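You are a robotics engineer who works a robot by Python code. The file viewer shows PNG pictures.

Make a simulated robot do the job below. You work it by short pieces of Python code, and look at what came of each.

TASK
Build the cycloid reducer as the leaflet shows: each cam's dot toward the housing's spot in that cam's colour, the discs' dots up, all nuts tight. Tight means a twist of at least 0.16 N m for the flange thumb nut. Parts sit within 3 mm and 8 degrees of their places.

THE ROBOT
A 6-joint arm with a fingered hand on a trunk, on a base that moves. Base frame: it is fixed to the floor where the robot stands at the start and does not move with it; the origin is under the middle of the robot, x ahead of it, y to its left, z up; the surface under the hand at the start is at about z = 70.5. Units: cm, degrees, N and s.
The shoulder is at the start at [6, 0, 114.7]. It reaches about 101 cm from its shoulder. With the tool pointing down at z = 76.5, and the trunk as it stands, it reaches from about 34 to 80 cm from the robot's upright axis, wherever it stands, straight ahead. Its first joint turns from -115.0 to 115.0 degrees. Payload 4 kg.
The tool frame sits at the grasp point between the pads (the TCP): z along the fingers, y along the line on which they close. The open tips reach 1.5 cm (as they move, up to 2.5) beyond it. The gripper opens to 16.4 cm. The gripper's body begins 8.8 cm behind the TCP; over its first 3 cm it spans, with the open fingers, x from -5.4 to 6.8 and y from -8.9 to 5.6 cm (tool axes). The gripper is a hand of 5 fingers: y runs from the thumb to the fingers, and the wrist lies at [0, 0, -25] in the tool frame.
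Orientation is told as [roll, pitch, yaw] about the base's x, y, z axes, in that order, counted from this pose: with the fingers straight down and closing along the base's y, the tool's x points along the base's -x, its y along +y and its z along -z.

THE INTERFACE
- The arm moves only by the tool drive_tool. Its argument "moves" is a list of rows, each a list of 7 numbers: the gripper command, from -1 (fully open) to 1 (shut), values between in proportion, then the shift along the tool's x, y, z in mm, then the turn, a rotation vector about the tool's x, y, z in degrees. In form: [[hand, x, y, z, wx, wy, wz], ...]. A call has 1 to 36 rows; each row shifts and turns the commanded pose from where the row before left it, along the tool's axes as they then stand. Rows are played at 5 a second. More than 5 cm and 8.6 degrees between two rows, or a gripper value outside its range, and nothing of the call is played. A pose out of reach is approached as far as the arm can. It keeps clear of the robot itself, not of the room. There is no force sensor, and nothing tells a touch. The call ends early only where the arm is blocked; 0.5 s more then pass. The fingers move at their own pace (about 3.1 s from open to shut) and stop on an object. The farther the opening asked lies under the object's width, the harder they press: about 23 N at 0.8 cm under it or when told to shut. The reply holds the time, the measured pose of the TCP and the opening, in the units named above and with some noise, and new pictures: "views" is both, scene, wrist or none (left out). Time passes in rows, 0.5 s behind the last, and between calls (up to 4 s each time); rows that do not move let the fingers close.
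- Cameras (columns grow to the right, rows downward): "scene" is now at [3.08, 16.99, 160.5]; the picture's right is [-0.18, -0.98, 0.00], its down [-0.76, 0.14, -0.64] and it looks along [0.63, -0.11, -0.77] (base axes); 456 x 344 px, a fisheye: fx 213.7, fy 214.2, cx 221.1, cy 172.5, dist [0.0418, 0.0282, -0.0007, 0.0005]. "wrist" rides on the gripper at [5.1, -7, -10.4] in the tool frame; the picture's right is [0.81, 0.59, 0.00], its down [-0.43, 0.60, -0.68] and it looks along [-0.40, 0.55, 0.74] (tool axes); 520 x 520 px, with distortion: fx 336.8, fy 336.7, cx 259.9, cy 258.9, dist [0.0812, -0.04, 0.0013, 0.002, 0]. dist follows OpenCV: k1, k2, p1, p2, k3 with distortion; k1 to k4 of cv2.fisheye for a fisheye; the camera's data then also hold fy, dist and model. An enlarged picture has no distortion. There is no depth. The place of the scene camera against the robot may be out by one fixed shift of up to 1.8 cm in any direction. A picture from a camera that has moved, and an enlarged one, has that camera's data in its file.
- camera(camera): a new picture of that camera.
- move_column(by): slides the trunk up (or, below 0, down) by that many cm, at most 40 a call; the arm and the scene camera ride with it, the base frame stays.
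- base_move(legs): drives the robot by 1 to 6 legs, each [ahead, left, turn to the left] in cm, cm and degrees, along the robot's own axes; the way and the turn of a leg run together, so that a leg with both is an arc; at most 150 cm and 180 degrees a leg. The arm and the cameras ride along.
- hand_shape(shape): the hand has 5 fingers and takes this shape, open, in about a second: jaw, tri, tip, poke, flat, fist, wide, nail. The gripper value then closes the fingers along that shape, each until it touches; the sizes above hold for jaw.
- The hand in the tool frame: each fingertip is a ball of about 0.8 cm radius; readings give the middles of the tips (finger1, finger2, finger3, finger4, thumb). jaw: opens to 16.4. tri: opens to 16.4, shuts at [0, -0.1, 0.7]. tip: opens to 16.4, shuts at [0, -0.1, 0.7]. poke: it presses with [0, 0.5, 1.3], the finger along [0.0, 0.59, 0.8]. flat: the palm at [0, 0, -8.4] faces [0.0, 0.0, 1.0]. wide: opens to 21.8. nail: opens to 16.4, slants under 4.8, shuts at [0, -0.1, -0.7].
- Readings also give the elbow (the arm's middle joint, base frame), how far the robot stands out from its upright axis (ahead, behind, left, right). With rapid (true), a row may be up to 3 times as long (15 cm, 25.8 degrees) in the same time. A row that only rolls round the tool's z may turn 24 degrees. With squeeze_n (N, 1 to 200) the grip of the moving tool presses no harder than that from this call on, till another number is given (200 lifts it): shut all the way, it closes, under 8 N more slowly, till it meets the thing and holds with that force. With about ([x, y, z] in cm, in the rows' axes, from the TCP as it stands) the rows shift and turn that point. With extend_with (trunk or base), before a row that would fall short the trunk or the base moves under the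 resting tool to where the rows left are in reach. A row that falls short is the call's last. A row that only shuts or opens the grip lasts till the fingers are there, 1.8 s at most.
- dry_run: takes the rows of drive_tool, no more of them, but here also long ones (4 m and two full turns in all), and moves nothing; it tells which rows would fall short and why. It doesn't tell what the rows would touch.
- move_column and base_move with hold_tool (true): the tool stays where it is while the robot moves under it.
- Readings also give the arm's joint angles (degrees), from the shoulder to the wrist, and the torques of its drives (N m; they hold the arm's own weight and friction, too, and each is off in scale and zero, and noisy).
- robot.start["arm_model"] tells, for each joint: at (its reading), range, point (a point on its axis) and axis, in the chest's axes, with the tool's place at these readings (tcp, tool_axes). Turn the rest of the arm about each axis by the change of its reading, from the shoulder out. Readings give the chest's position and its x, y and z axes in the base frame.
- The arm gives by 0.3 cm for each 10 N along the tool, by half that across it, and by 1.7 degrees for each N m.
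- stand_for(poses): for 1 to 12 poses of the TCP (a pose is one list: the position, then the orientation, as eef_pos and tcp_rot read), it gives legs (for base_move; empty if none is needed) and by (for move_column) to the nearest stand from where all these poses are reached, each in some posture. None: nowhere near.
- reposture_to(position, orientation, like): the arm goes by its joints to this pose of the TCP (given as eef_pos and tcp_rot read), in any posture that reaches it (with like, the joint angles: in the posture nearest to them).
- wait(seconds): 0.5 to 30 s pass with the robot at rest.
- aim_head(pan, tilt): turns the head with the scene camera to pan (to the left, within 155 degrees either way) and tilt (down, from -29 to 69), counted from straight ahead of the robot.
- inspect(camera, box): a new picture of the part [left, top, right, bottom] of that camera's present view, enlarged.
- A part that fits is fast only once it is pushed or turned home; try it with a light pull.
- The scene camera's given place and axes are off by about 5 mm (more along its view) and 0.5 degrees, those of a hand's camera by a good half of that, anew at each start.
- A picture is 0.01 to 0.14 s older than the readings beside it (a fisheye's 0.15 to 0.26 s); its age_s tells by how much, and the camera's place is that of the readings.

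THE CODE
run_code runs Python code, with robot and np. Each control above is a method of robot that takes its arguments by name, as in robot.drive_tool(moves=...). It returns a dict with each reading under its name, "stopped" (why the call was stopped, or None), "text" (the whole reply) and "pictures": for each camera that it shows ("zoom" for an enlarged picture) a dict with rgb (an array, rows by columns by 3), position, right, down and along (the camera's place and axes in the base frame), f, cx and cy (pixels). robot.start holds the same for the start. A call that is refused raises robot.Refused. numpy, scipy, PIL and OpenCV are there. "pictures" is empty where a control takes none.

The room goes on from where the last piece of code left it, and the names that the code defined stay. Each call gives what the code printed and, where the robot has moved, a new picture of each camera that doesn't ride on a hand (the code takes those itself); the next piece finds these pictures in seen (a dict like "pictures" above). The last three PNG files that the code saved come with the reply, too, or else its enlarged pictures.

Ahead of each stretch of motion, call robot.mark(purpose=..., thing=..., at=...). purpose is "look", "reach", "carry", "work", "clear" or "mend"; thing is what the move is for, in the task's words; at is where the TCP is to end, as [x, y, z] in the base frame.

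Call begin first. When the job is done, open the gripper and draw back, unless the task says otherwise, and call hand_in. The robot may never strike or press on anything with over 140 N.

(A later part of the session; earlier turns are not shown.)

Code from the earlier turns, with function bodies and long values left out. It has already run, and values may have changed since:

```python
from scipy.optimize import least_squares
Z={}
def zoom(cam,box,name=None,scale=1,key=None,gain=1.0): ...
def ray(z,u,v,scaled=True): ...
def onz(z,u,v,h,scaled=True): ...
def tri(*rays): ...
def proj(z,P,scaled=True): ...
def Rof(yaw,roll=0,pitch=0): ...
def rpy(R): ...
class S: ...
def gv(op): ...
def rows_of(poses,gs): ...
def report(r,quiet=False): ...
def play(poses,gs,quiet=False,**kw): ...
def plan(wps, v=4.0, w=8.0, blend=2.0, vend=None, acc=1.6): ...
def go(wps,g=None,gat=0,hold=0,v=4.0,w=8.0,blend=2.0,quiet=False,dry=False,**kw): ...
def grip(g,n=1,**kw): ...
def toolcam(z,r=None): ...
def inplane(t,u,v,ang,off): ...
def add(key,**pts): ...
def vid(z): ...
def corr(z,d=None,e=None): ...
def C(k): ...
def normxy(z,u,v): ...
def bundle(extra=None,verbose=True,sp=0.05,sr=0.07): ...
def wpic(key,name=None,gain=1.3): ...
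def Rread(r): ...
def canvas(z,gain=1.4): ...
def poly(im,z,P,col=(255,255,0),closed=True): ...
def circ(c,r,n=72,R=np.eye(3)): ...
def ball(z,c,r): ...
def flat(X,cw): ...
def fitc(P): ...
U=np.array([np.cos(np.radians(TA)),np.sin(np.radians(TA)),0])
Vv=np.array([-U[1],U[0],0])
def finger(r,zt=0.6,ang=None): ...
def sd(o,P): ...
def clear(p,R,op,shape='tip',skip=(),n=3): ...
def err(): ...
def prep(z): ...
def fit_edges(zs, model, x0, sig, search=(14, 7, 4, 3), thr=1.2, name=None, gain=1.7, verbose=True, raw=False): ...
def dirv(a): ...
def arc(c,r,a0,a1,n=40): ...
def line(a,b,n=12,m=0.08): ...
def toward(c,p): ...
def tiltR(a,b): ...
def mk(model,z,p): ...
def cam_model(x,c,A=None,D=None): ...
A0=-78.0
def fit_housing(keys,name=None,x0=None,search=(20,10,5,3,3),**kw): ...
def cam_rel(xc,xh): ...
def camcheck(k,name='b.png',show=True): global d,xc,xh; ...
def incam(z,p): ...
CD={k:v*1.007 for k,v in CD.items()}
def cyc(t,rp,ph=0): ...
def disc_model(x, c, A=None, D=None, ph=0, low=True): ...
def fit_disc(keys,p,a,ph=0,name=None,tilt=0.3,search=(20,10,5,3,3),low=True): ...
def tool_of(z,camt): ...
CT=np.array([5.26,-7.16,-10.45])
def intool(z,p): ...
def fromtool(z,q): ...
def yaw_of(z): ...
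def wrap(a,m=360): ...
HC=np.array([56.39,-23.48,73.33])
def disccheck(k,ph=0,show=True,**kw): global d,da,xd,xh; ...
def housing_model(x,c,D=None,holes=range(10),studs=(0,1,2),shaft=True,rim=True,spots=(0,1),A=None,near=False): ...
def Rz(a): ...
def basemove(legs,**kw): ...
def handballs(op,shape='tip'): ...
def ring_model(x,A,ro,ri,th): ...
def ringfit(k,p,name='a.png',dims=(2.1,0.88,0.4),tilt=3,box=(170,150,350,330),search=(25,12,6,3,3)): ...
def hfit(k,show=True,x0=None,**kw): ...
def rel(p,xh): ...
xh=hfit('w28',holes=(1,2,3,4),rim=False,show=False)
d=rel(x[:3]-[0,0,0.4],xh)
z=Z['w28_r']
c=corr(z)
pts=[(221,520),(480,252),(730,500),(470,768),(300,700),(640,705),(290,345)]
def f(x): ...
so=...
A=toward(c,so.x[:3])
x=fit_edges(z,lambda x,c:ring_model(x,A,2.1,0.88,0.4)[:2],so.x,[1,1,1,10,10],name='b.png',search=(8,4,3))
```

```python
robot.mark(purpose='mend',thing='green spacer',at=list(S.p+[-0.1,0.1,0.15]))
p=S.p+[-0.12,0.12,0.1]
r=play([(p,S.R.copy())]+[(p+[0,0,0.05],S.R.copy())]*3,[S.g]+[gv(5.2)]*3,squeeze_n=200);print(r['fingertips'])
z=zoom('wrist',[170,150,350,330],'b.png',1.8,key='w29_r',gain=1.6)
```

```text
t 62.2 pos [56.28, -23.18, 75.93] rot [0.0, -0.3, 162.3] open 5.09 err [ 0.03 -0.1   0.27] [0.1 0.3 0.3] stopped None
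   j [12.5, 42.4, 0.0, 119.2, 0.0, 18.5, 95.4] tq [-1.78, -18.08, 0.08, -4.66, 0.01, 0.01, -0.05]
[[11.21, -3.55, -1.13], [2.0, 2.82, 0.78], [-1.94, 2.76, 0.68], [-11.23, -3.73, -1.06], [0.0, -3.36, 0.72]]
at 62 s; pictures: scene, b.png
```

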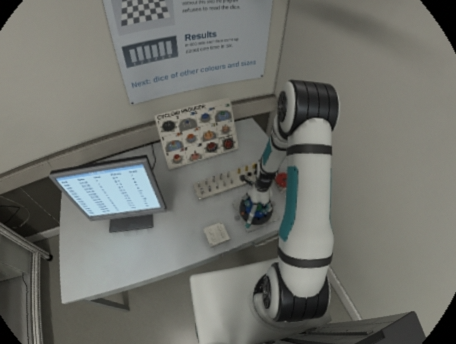

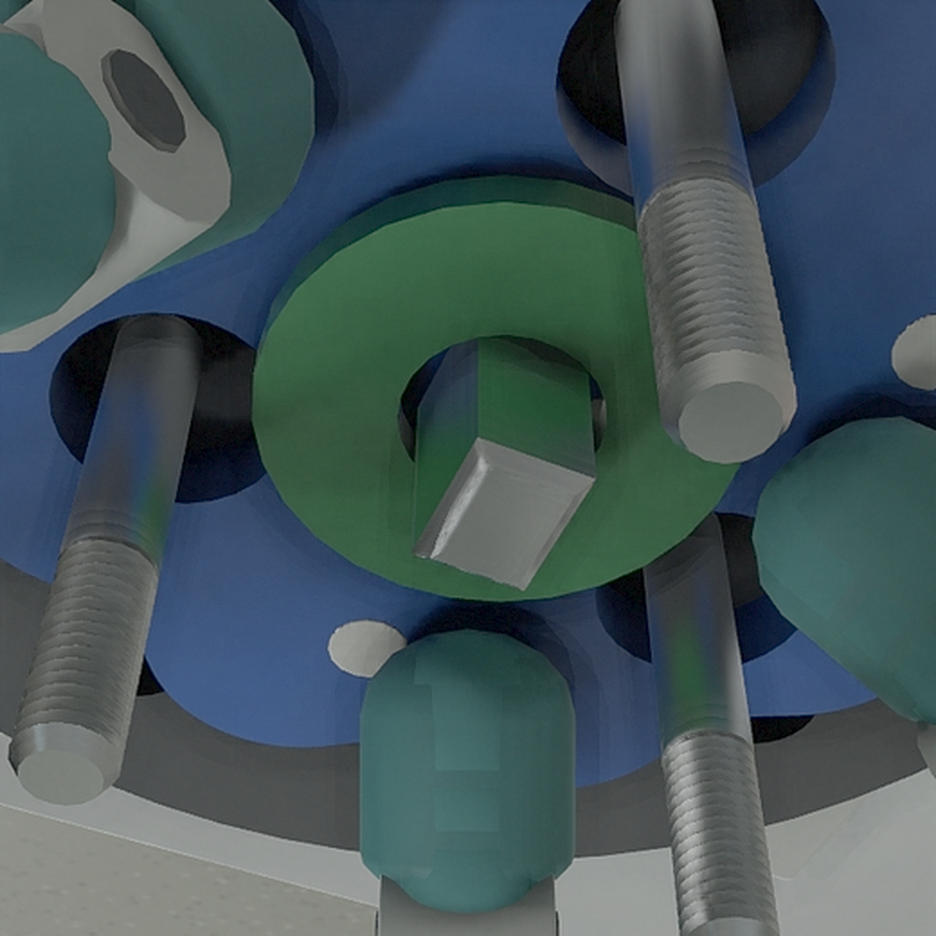

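```python
xh=hfit('w29',holes=(1,2,3,4),rim=False,show=False)
z=Z['w29_r'];p=xh[:3]+[0,0,1.35];A=toward(corr(z),p)
x=fit_edges(z,lambda x,c:ring_model(x,A,2.1,0.88,0.4)[:3],list(p)+[0,0],[1,1,1,3,3],name='b.png');print('spacer top',rel(x[:3],xh))
xd=fit_disc(['w29_h'],xh[:3]+0.25*dirv(A0)+[0,0,0.8],A0,search=(6,4,3));print('blue disc',rel(xd[:3],xh)-0.3*dirv(A0),xd[3]-xh[3])
c=C('w0_ocam')
for zt in (71.3,71.4):
    oc=onz(c,384,419,zt);print(oc,'dot',onz(c,389,410,zt+0.06),[onz(c,*q,zt).round(2) for q in [(360,419),(414,422),(407,441),(354,439)]])
A=toward(c,oc);x=fit_edges(Z['w0_ocam'],lambda x,c:cam_model(x,c,A),list(oc)+[-135,0,0],[1,1,.05,20,.1,.1],name='a.png',search=(8,5,3))
m=C('w0_mon');print('base back right',onz(m,429,265,71.2),'base back edge',onz(m,572,398,71.2),'front right',onz(m,738,138,71.2))
for q in [(40,410),(130,372),(245,355),(385,321),(440,325),(480,360),(520,425),(555,485),(583,507)]:print(q,onz(m,*q,70.8).round(1))
```

```text
fit [ 56.424 -23.484  73.372 -77.941  -0.057   0.065] n 300 of 480 inl 272 med 0.15
fit [ 56.33  -23.573  74.67   -0.085   0.002] n 112 of 160 inl 101 med 0.19
spacer top [-0.095 -0.09   1.298]
fit [ 56.448 -23.684  74.179 -77.9     0.027   0.027] n 264 of 411 inl 240 med 0.12
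blue disc [-0.04   0.093  0.807] 0.04066179028961869
[80.557 44.944 71.3  ] dot [80.155 44.495 71.36 ] [array([81.05, 44.59, 71.3 ]), array([80.03, 45.52, 71.3 ]), array([80.69, 46.31, 71.3 ]), array([81.72, 45.43, 71.3 ])]
[80.461 44.761 71.4  ] dot [80.06  44.313 71.46 ] [array([80.95, 44.41, 71.4 ]), array([79.93, 45.34, 71.4 ]), array([80.59, 46.12, 71.4 ]), array([81.62, 45.25, 71.4 ])]
fit [  80.561   44.961   71.402 -127.958   -0.022    0.008] n 152 of 172 inl 97 med 0.66
base back right [73.145 24.375 71.2  ] base back edge [73.776 40.875 71.2  ] front right [55.828 24.048 71.2  ]
(40, 410) [100.8  24.1  70.8]
(130, 372) [93.5 23.9 70.8]
(245, 355) [86.9 26.3 70.8]
(385, 321) [78.4 28.  70.8]
(440, 325) [76.1 30.2 70.8]
(480, 360) [76.3 34.7 70.8]
(520, 425) [78.3 42.6 70.8]
(555, 485) [80.5 50.9 70.8]
(583, 507) [80.5 54.8 70.8]
at 62 s; pictures: b.png, a.png
```

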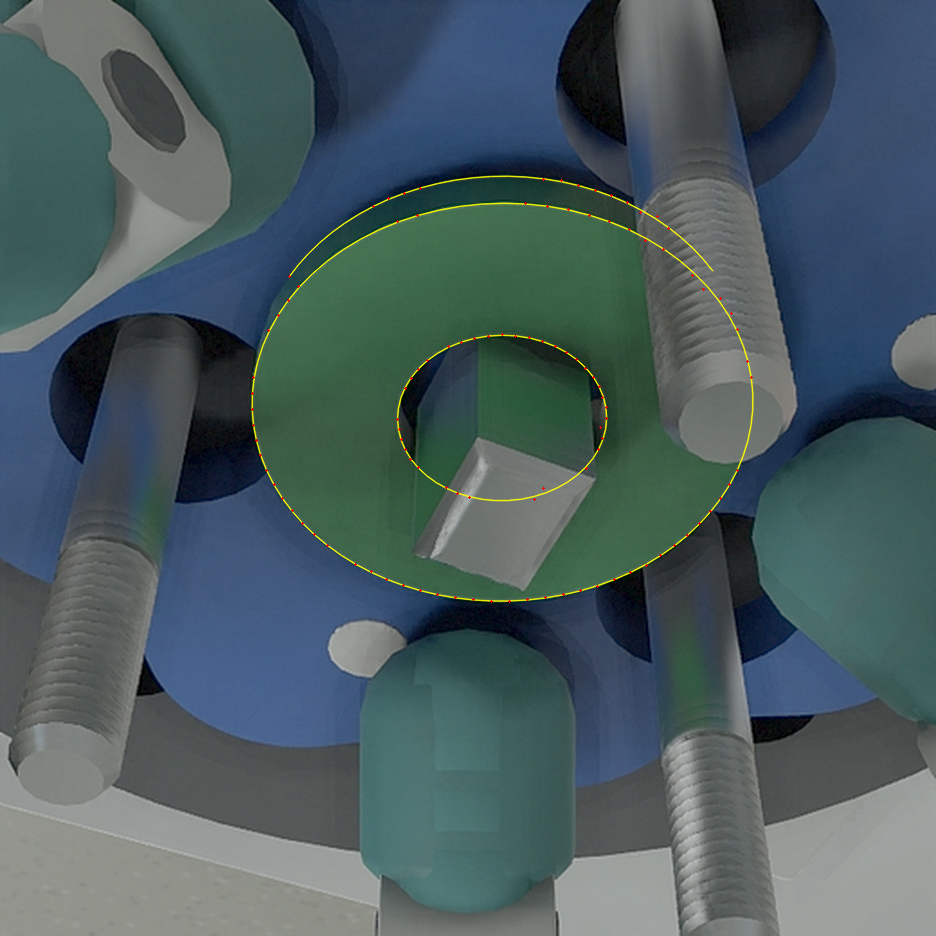

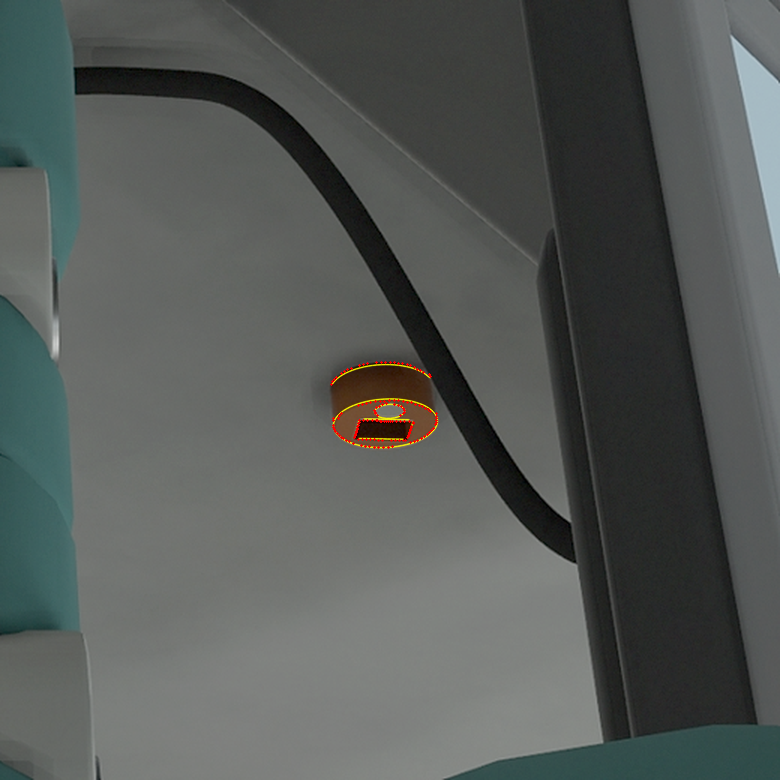

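```python
def armpts(b,hs,tcp):
    sh=np.array([b[0],b[1],hs])+6*dirv(b[2]);w=np.array(tcp)+[0,0,25.];dd=w-sh;h=np.linalg.norm(dd[:2]);e=np.r_[dd[:2]/h,0];D=np.linalg.norm(dd)
    L1,L2=35.5,40.6
    if D>L1+L2-0.3:return None
    a=np.arctan2(dd[2],h)+np.arccos((L1**2+D*D-L2**2)/(2*L1*D));el=sh+L1*(e*np.cos(a)+np.array([0,0,np.sin(a)]));return sh,el,w
def mon(P):
    out=[]
    for lo,hi in (([60,16.9,76.5],[63.5,54.3,109.7]),([63,22,82],[67,49,104])):
        q=np.maximum(np.array(lo)-P,P-np.array(hi));out.append(np.linalg.norm(np.maximum(q,0),axis=1).min())
    return min(out)
def armclear(b,hs,tcp):
    a=armpts(b,hs,tcp)
    if a is None:return None
    f=np.linspace(0,1,40)[:,None];return round(mon(a[1]+f*(a[2]-a[1])),1),round(mon(a[0]+f*(a[1]-a[0])),1)
oc=np.array([80.5,44.8,72.1])
for u in (20,22,24,26):
    best=[]
    for v in range(0,36,3):
        b=U*u+Vv*v
        for hd in (0,):
            for hs in range(115,146,3):
                c=armclear((b[0],b[1],hd),hs,oc)
                if c:best.append((c[0],v,b[:2].round(1),hd,hs,c[1]))
    best.sort(key=lambda x:-x[0]);print(u,best[:2])
# height of the base's rim, and of the apron
c=C('w26_h')
for q in [(265,650),(338,626)]:
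    o,dd=ray(c,*q);b=np.array([8.07,-13.71]);tt=np.roots([dd[:2]@dd[:2],2*dd[:2]@(o[:2]-b),(o[:2]-b)@(o[:2]-b)-30.8**2]);print('rim',[(o+t*dd).round(1) for t in tt])
zoom('scene',[60,215,260,344],'a.png',2,key='s29_b',gain=1.5)
```

```text
20 [(np.float64(4.8), 21, array([15.1, 24.8]), 0, 127, np.float64(18.3)), (np.float64(4.8), 24, array([14.5, 27.7]), 0, 127, np.float64(18.6))]
22 [(np.float64(6.1), 24, array([16.4, 28.1]), 0, 130, np.float64(19.7)), (np.float64(6.0), 21, array([17.1, 25.2]), 0, 127, np.float64(19.5))]
24 [(np.float64(7.3), 21, array([19. , 25.6]), 0, 130, np.float64(20.8)), (np.float64(7.3), 24, array([18.4, 28.5]), 0, 130, np.float64(21.0))]
26 [(np.float64(8.2), 18, array([21.6, 23.1]), 0, 130, np.float64(21.7)), (np.float64(8.2), 18, array([21.6, 23.1]), 0, 133, np.float64(21.7))]
rim [array([-14.2, -35. ,  19.6]), array([ 37. , -24.2,  66.4])]
rim [array([ -6.4, -40.9,  18.1]), array([ 35.6, -27.5,  61.6])]
at 62 s; pictures: a.png
```

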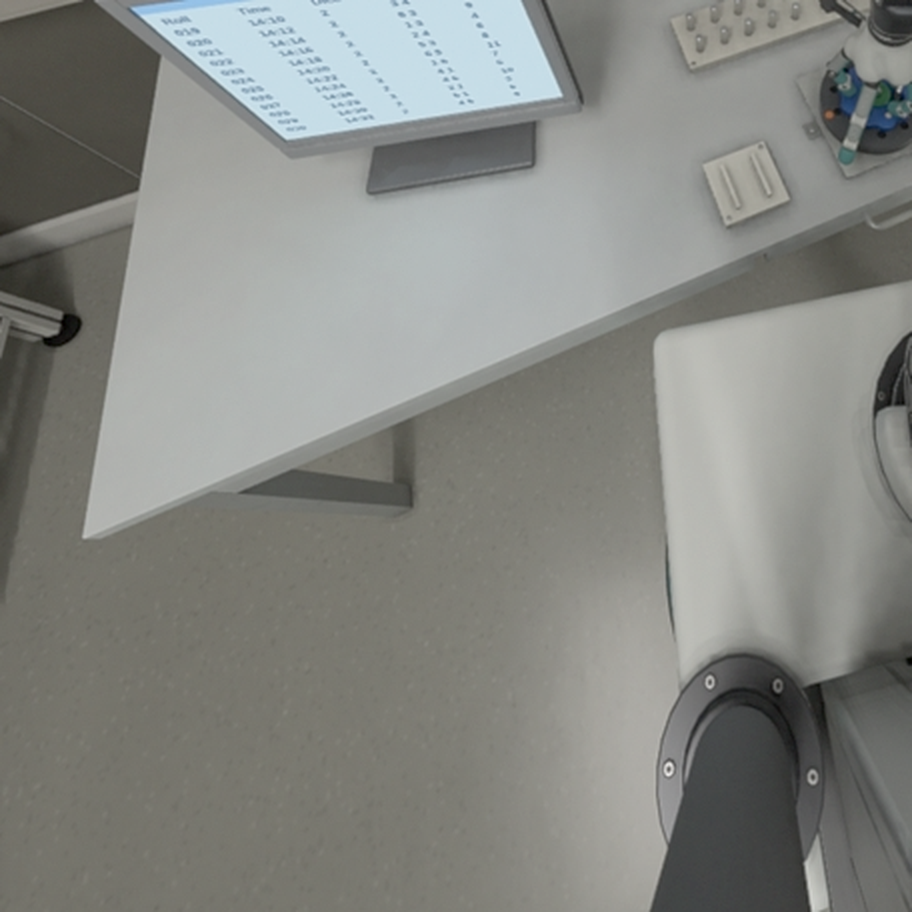

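```python
print('leg',onz(C('s29_b'),405,505,0))
robot.mark(purpose='clear',thing='green spacer',at=[S.p[0],S.p[1],81])
r=go([(S.p+[0,0,5.0],None,2.0)],quiet=True)
robot.mark(purpose='reach',thing='orange cam',at=[80.5,44.8,72.1])
r=go([(np.array([66,-33,84.0]),Rof(-95),3.5)],g=gv(4.0),w=8.4)
def column(by,**kw):
    z0=S.last['chest position'][2];r=robot.move_column(by=by,**kw)
    if not kw.get('hold_tool'):S.p=S.p+[0,0,by]
    print(r['chest position'],r['trunk travel left (down, up)']);report(r);return r
r=column(16)
r=basemove([[13.9,37.2,0]]);print(r['text'])
wpic('w30','a.png')
```

```text
leg [28.273 65.351  0.   ]
t 66.9 pos [66.03, -33.03, 84.44] rot [-0.2, -0.1, -94.9] open 4.03 err [ 0.03 -0.03  0.44] [-0.1  0.2  0.1] stopped None
   j [20.2, 42.1, 0.0, 98.4, -0.2, 39.5, -15.0] tq [-1.02, -21.23, 0.17, -8.28, -0.05, 0.15, -0.13]
[8.22, -14.02, 130.62] [-83.5, 15.5]
t 69.4 pos [66.04, -32.98, 100.3] rot [-0.2, -0.2, -95.0] open 4.03 err [0.04 0.02 0.3 ] [-0.2  0.2 -0. ] stopped None
   j [20.2, 42.1, 0.0, 98.5, -0.2, 39.4, -14.9] tq [-1.04, -22.13, 0.12, -7.64, -0.02, 0.17, -0.07]
[21.63, 23.04, -0.1]
t 71.9 pos [79.65, 3.72, 100.45] rot [-0.1, -0.2, -95.3] open 4.03 err [0.16 0.16 0.45] [-0.2  0.1 -0.1] stopped None
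   j [20.2, 42.0, 0.0, 98.6, -0.2, 39.4, -14.9] tq [-1.93, -21.64, 0.31, -8.2, -0.03, 0.06, -0.08]
time: 71.9
eef_pos: [79.65, 3.72, 100.45]
tcp_rot: [-0.1, -0.2, -95.3]
opening: 4.03
shape: tip
fingertips: [[11.36, -3.59, -1.02], [1.59, 2.29, 0.51], [-1.64, 2.19, 0.69], [-11.29, -3.68, -1.09], [-0.04, -2.78, 0.71]]
joint angles: [20.2, 42.0, 0.0, 98.6, -0.2, 39.4, -14.9]
joint torques: [-1.93, -21.64, 0.31, -8.2, -0.03, 0.06, -0.08]
elbow: [52.38, 13.66, 154.27]
trunk travel left (down, up): [-83.4, 15.6]
robot x, y, heading: [21.63, 23.04, -0.1]
stands out: [64.4, 35.1, 31.4, 31.5]
chest position: [21.97, 23.03, 130.57]
chest axes: [[1.0, -0.003, -0.0014], [0.003, 1.0, 0.0008], [0.0014, -0.0008, 1.0]]
head pan, tilt: [-10.2, 50.3]
at 72 s; pictures: scene, a.png
```

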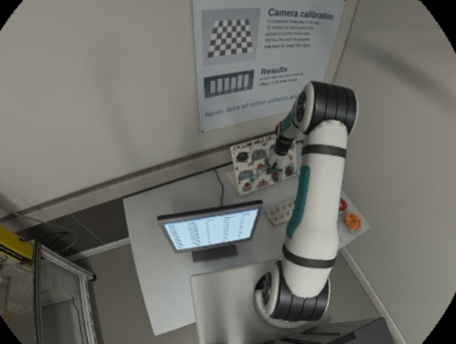

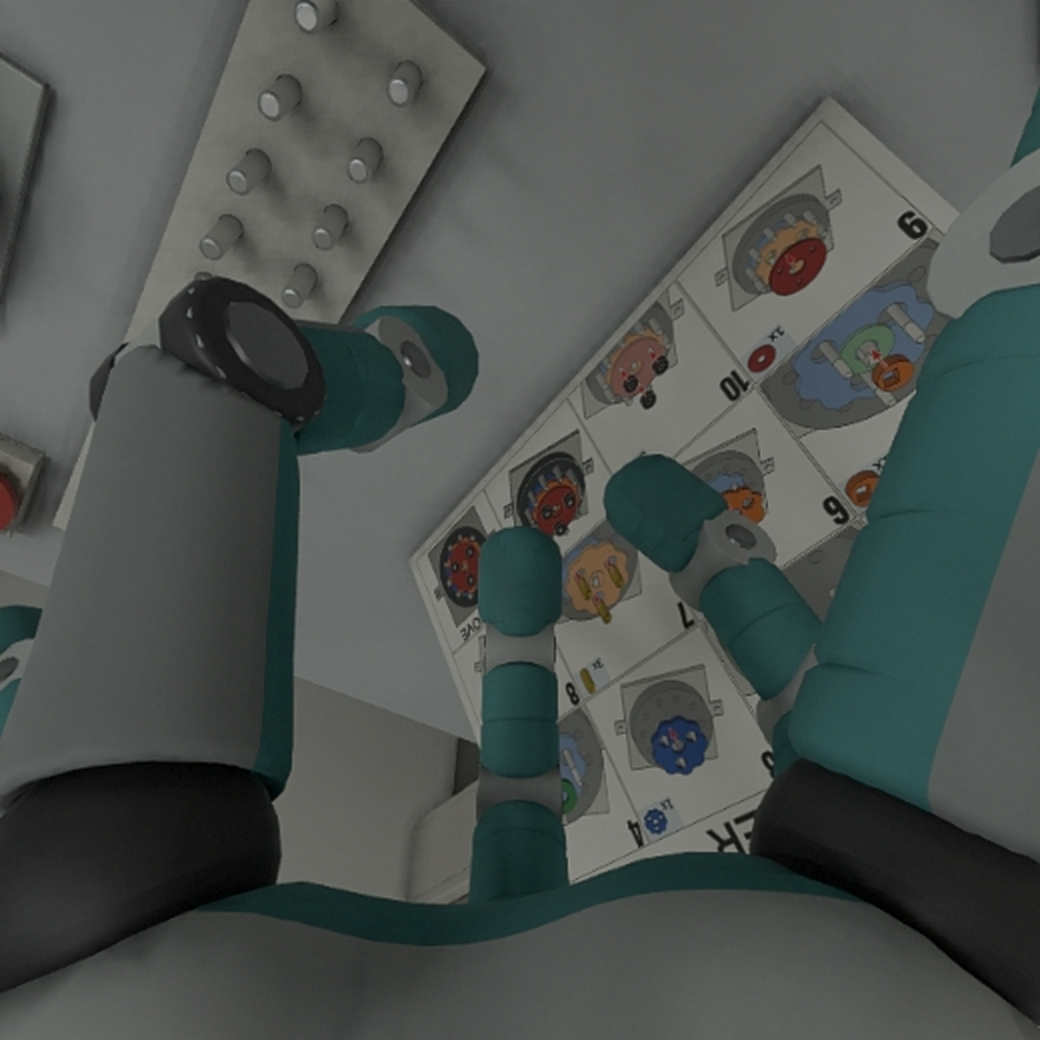

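```python
b=S.last['robot x, y, heading']
for p in ([83,25,100],[82.5,42,97],[80.8,44.8,85],[80.5,44.8,72.1]):print(p,armclear(b,130.6,p))
wp=[(np.array([83,22,100.]),None,4),(np.array([82.8,42,98.]),Rof(-90),4),(np.array([80.8,44.8,85.]),Rof(-72),3)]
go(wp+[(np.array([80.5,44.8,71.7]),None)],dry=True)
r=go(wp,blend=3)
wpic('w31','a.png')
zoom('scene',[150,130,290,270],'b.png',2,gain=1.3)
```

```text
[83, 25, 100] (np.float64(24.6), np.float64(37.0))
[82.5, 42, 97] (np.float64(22.2), np.float64(35.9))
[80.8, 44.8, 85] (np.float64(14.5), np.float64(31.3))
[80.5, 44.8, 72.1] (np.float64(8.2), np.float64(21.7))
every row is in reach
fingertips at the last pose, as now bent (base frame): [[73.8, 54.7, 73.0], [82.4, 47.3, 71.4], [83.3, 44.2, 71.3], [80.7, 33.1, 73.1], [78.0, 44.2, 71.3]]
t 76.2 pos [81.13, 45.05, 85.25] rot [-0.2, 0.0, -72.1] open 4.01 err [0.33 0.25 0.25] [-0.1  0.2 -0.1] stopped None
   j [-22.5, 63.3, 0.0, 85.7, 0.0, 31.0, 4.5] tq [-1.16, -24.89, 0.17, -6.96, 0.02, 0.06, -0.06]
at 76 s; pictures: scene, a.png, b.png
```

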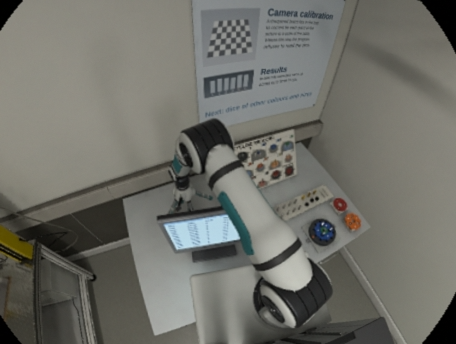

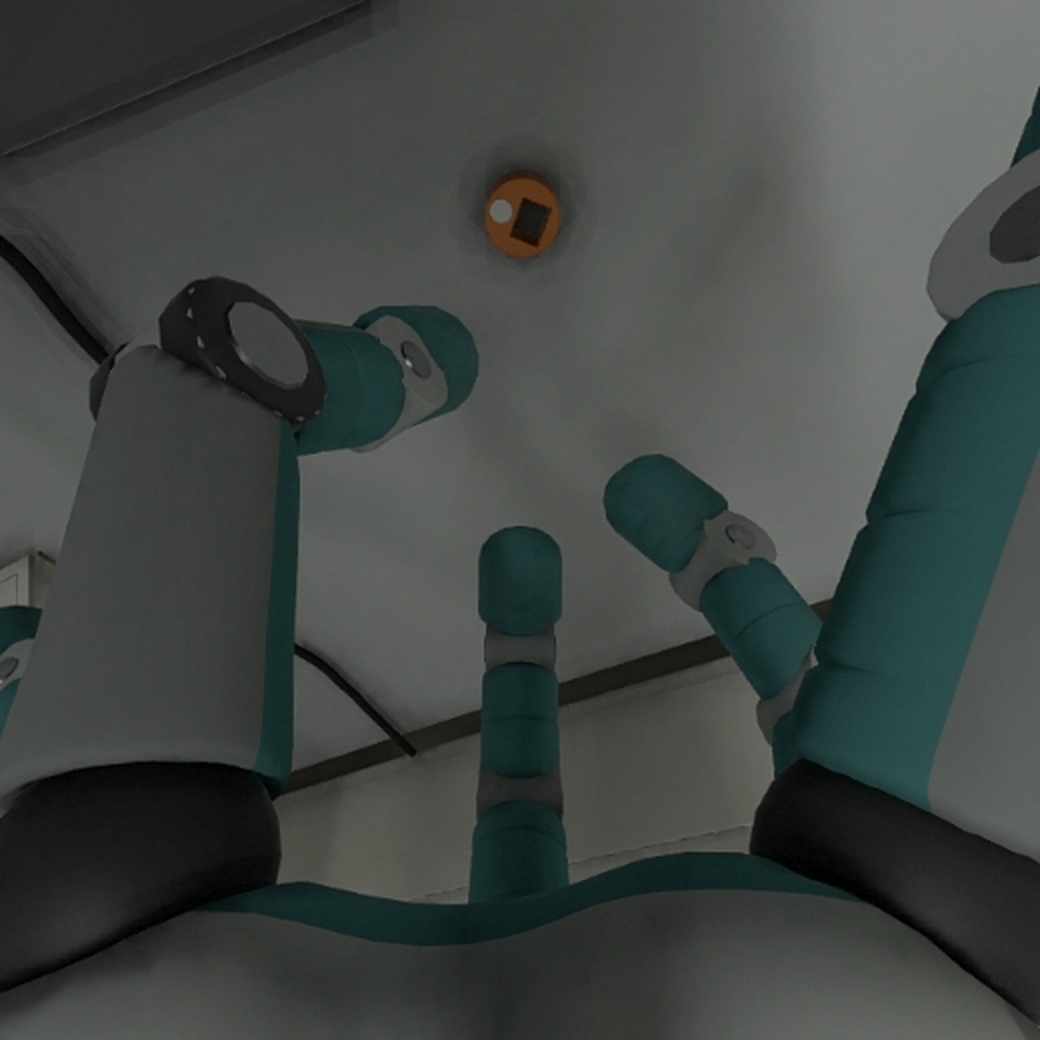

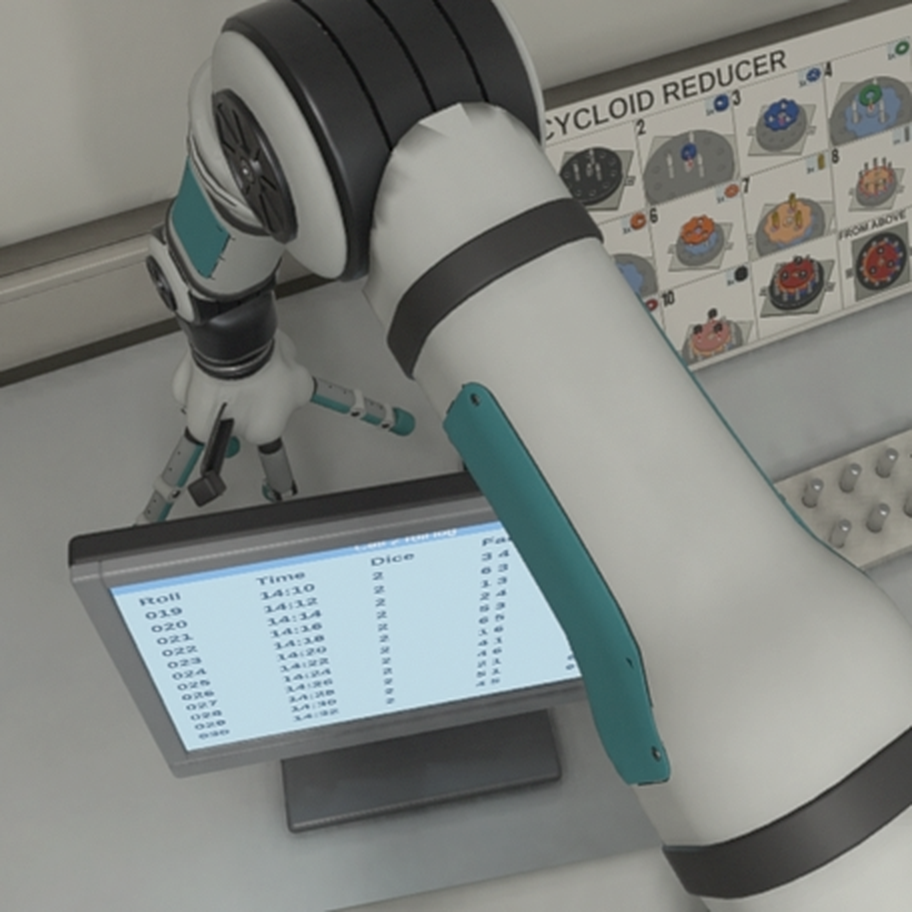

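```python
z=zoom('wrist',[218,65,304,151],None,1.8,key='w31_c');p=onz(C('w31'),523,217,71.4)
xc=fit_edges(z,mk(cam_model,z,p),list(p)+[-128,0,0],[1,1,1,10,.1,.1],name='a.png');print(intool(z,xc[:3]))
yw=-195.5-wrap(102-xc[3]-360*1);print(yw)
w=C('w31');print('cable',[onz(w,*q,70.8).round(1) for q in [(5,245),(60,310),(105,360)]],[tri(ray(w,*q),ray(C('w0_mon'),*q2)) for q,q2 in [((5,245),(462,338)),((60,310),(440,325))]])
q=intool(z,xc[:3]);pt,Rt=tool_of(z,CT);mv=xc[:3]-pt;print(mv)
```

```text
fit [  80.664   45.428   71.267 -129.239    0.017   -0.656] n 159 of 172 inl 148 med 0.37
[ 0.408 -0.365 13.867]
-66.73932451395578
cable [array([76.1, 27.5, 70.8]), array([78.6, 27.5, 70.8]), array([80.9, 27.6, 70.8])] [(array([75.138, 29.428, 72.672]), [0.708, 0.708]), (array([76.98 , 29.152, 71.847]), [1.416, 1.416])]
[ -0.526   0.203 -13.867]
at 76 s; pictures: a.png
```

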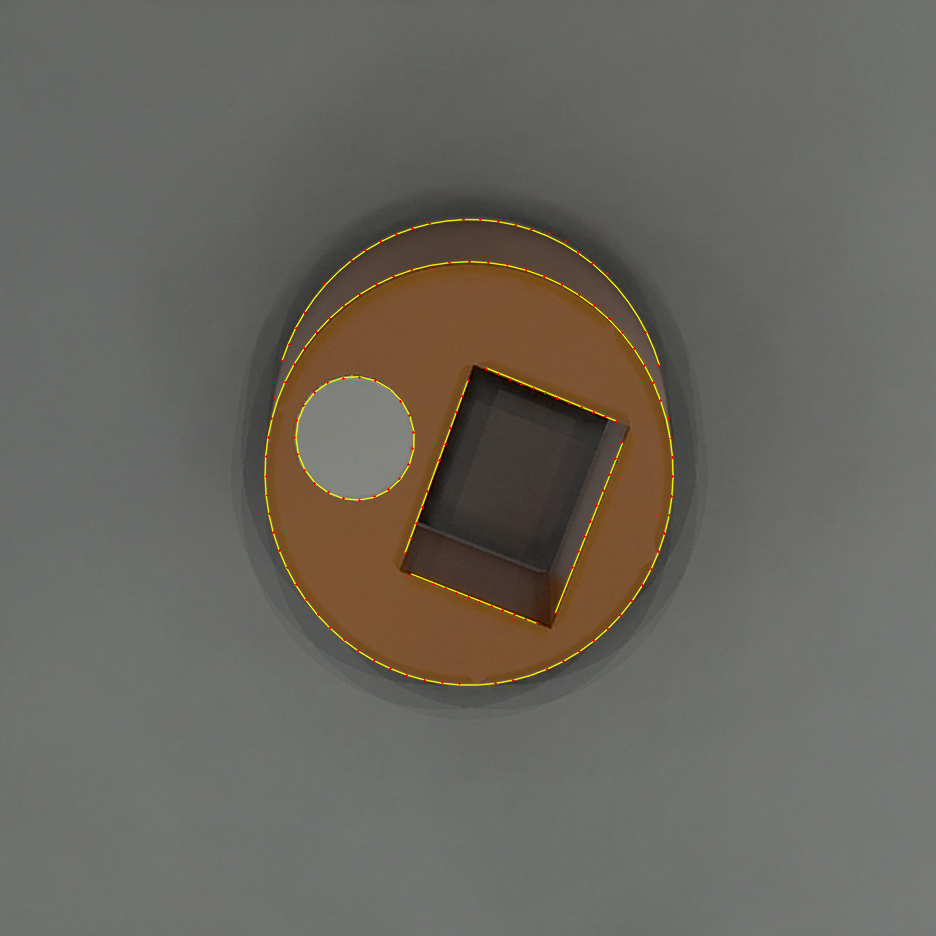

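```python
r=go([(S.p+[mv[0],mv[1],-6],Rof(-67),3),(S.p+[mv[0],mv[1],mv[2]+2.6],None,2.5)],blend=1)
def camfit(k,q,a,name='a.png',box=(190,150,330,290),tilt=8,search=(25,14,7,4,3)):
    z=zoom('wrist',box,None,1.8,key=k);p=fromtool(z,q)
    x=fit_edges(z,mk(cam_model,z,p),list(p)+[a,0,0],[1,1,1,10,tilt,tilt],name=name,search=search);print('in tool',intool(z,x[:3]));return x
xc=camfit('w32',[0,0,2.6],-129.2,box=(190,130,330,270),tilt=.1)
zoom('scene',[150,130,290,270],'b.png',2,gain=1.3)
```

```text
t 77.8 pos [80.47, 45.4, 73.92] rot [-0.5, -0.2, -67.1] open 4.01 err [0.2  0.4  0.19] [-0.4  0.4 -0.1] stopped None
   j [-23.0, 79.2, 0.0, 74.0, -0.2, 27.2, 0.3] tq [-1.03, -25.79, 0.11, -6.11, 0.03, -0.03, -0.13]
fit [  80.782   45.408   71.357 -130.19     0.027    0.775] n 150 of 172 inl 122 med 0.46
in tool [-0.038  0.185  2.614]
at 78 s; pictures: scene, a.png, b.png
```

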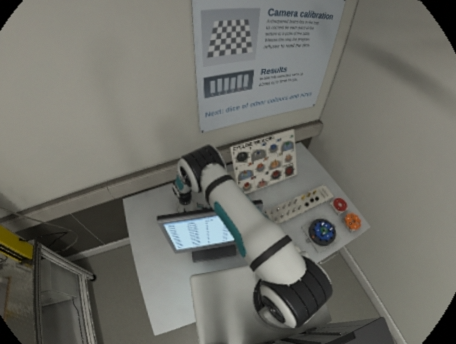

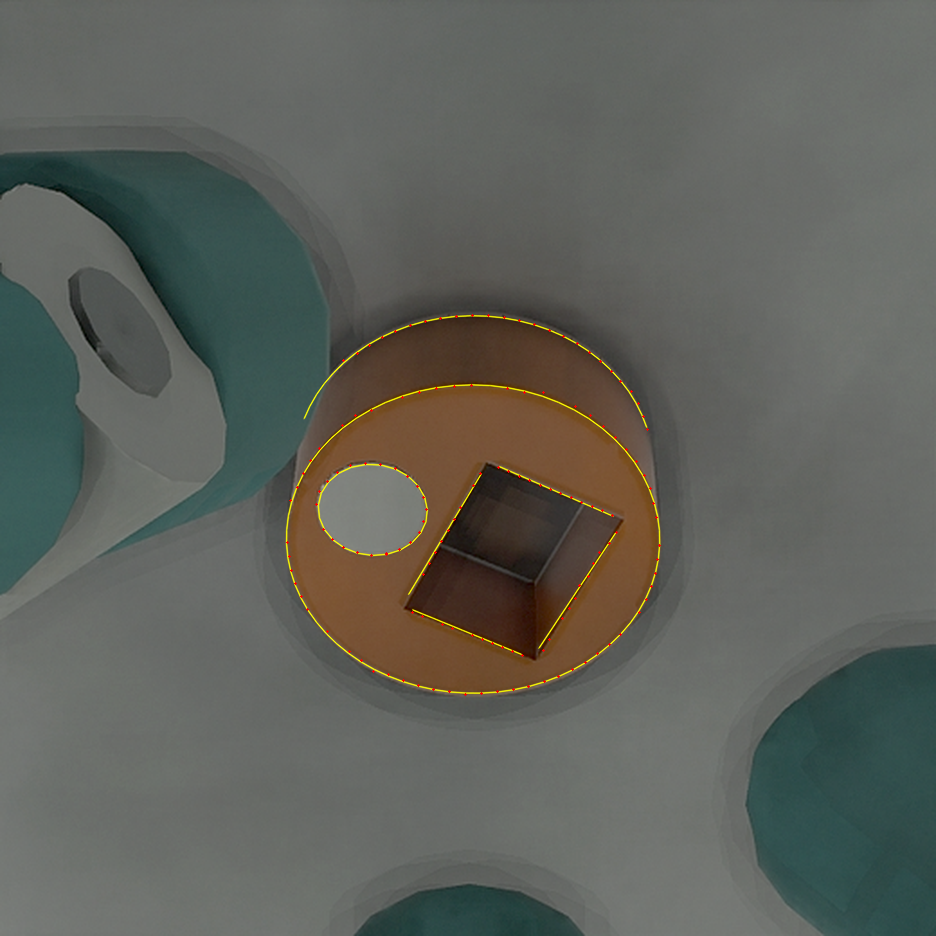

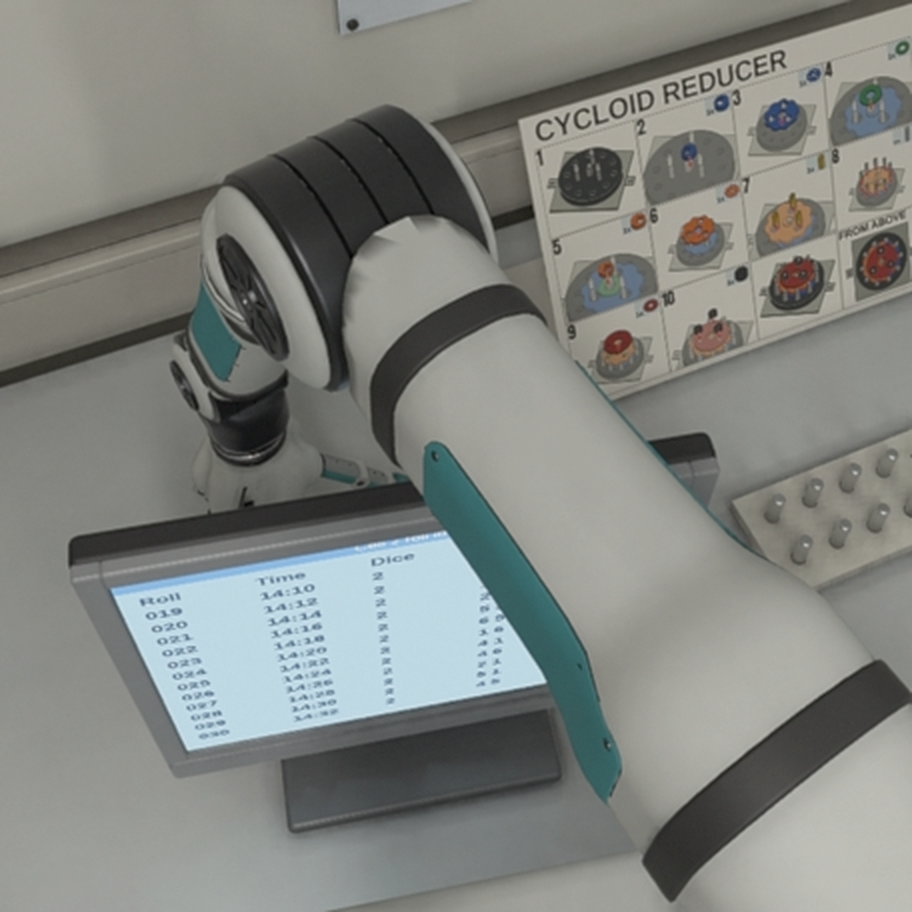

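```python
q=intool(Z['w32'],xc[:3]);mv=S.R@(q-[0,0.08,0.72])
r=go([(S.p+mv,None,0.7)])
r=grip(1.0,n=4,squeeze_n=10);print(r['fingertips'])
xc=camfit('w33',[0,0.05,0.85],-130)
```

```text
t 78.9 pos [80.49, 45.55, 72.09] rot [-0.5, -0.2, -67.1] open 4.01 err [0.1  0.54 0.25] [-0.4  0.4 -0.1] stopped None
   j [-23.1, 82.2, 0.0, 70.8, -0.2, 27.3, 0.4] tq [-1.37, -25.42, 0.27, -5.92, 0.05, 0.09, -0.08]
t 80.7 pos [80.44, 45.53, 72.1] rot [-0.5, -0.2, -67.1] open 2.19 err [0.05 0.52 0.26] [-0.4  0.4 -0.1] stopped None
   j [-23.1, 82.2, 0.0, 71.0, -0.3, 27.2, 0.4] tq [-1.34, -24.58, 0.32, -6.09, 0.06, 0.14, -0.07]
[[10.1, -3.32, -0.18], [1.02, 1.51, 0.61], [-1.04, 1.64, 0.68], [-10.18, -3.31, -0.08], [0.01, -1.91, 0.6]]
fit [  80.662   45.342   71.403 -129.519    1.05     1.814] n 108 of 172 inl 88 med 0.41
in tool [-0.074  0.033  0.667]
at 81 s; pictures: scene, a.png
```

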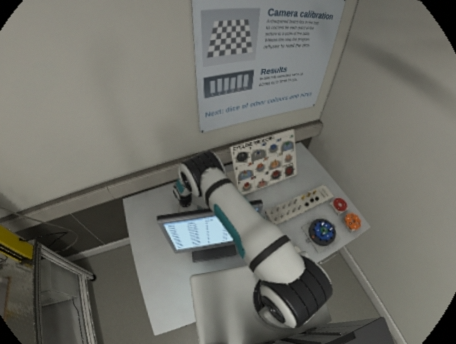

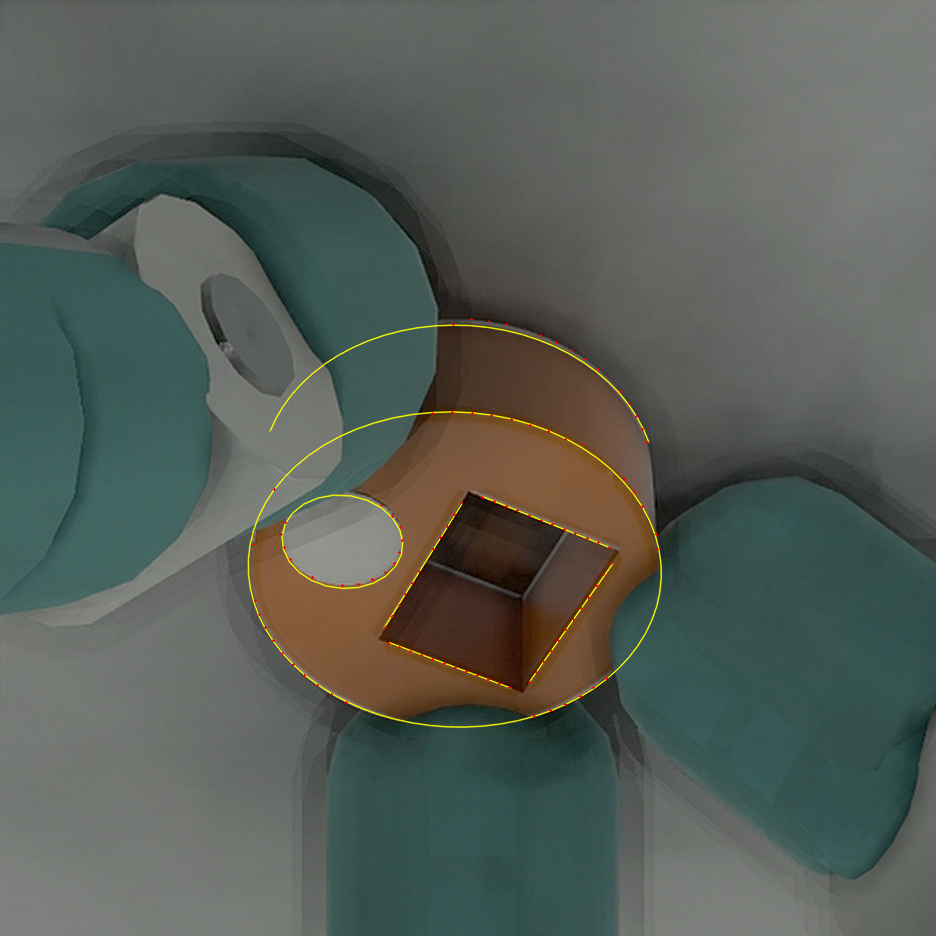

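```python
S.held=intool(Z['w33'],xc[:3]);S.helda=xc[3]-yaw_of(Z['w33'])
robot.mark(purpose='carry',thing='orange cam',at=[HC[0]-0.06,HC[1]+0.3,76.2])
r=go([(S.p+[0,0,2],None,0.9),(np.array([80.8,44.8,86.]),Rof(-72),3.5),(np.array([82.8,41,99.]),Rof(-92),4),(np.array([83,22,100.]),Rof(-100),4.3),(np.array([80,3,99.5]),Rof(-125),4.3)],blend=2.5)
r=basemove([[-13.6,-37.0,0]])
r=column(-16)
yw=wrap(A0+180-S.helda+180)-180;print(yw)
tg=HC+0.3*dirv(A0+180)-Rof(yw)@S.held;tg[2]=80.5
e0=err()*[0.5,0.5,0.7]
r=go([(tg-e0+[0,0,1.0],Rof(yw),3),(tg-e0,None,1)],w=8.4,blend=1,hold=1)
xh=hfit('w34',holes=(0,1,2,3,4,5),studs=(0,),rim=False,x0=list(HC)+[A0,0,0])
xc=camfit('w34_c',S.held,102,name='b.png')
def cam_rel(xc,xh):
    T=tiltR(xc[4],xc[5]);hb=xc[:3]+T@(-CD['e']*dirv(xc[3])+[0,0,-CD['h']]);d=rel(hb,xh);da=wrap(xc[3]-xh[3],180)
    print('hole bottom rel. housing',d.round(3),'angle',round(da,2),'tilt',(xc[4:]-xh[4:]).round(2));return d,da
d,da=cam_rel(xc,xh)
```

```text
t 85.8 pos [80.14, 3.32, 99.8] rot [-0.2, -0.4, -124.9] open 2.25 err [0.14 0.32 0.3 ] [-0.2  0.4  0.1] stopped None
   j [20.5, 43.4, 0.0, 97.0, -0.5, 39.9, 14.7] tq [-1.5, -22.44, 0.1, -7.83, -0.05, 0.0, -0.08]
[8.45, -13.54, 0.2]
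t 88.9 pos [66.76, -32.87, 99.75] rot [-0.2, -0.4, -124.2] open 2.25 err [-0.15  0.42  0.25] [-0.2  0.4  0.5] stopped None
   j [20.5, 43.3, 0.0, 97.0, -0.5, 39.9, 14.7] tq [-1.25, -22.3, 0.21, -8.13, 0.05, 0.07, -0.09]
[8.45, -13.8, 114.51] [-67.4, 31.6]
t 91.4 pos [66.71, -32.85, 83.97] rot [-0.3, -0.4, -124.2] open 2.21 err [-0.2   0.44  0.47] [-0.2  0.5  0.5] stopped None
   j [20.5, 43.2, 0.0, 97.0, -0.5, 40.1, 14.7] tq [-1.32, -21.79, 0.3, -8.68, 0.01, -0.03, -0.06]
-195.87596859287373
t 94.1 pos [56.15, -22.82, 80.59] rot [0.5, -0.4, 164.8] open 2.05 err [-0.36  0.58  0.42] [-0.4  0.5  0.7] stopped None
   j [12.7, 35.0, 0.0, 121.7, -1.1, 23.7, 93.9] tq [-1.51, -17.58, 0.21, -6.31, 0.09, 0.09, -0.16]
fit [ 56.318 -23.556  73.366 -78.057  -0.019   0.12 ] n 391 of 480 inl 372 med 0.13
fit [ 56.165 -22.947  79.935 102.384  -1.888  -1.39 ] n 115 of 172 inl 92 med 0.41
in tool [-0.075  0.028  0.713]
hole bottom rel. housing [-0.08   0.286  5.685] angle 0.44 tilt [-1.87 -1.51]
at 94 s; pictures: scene, a.png, b.png
```

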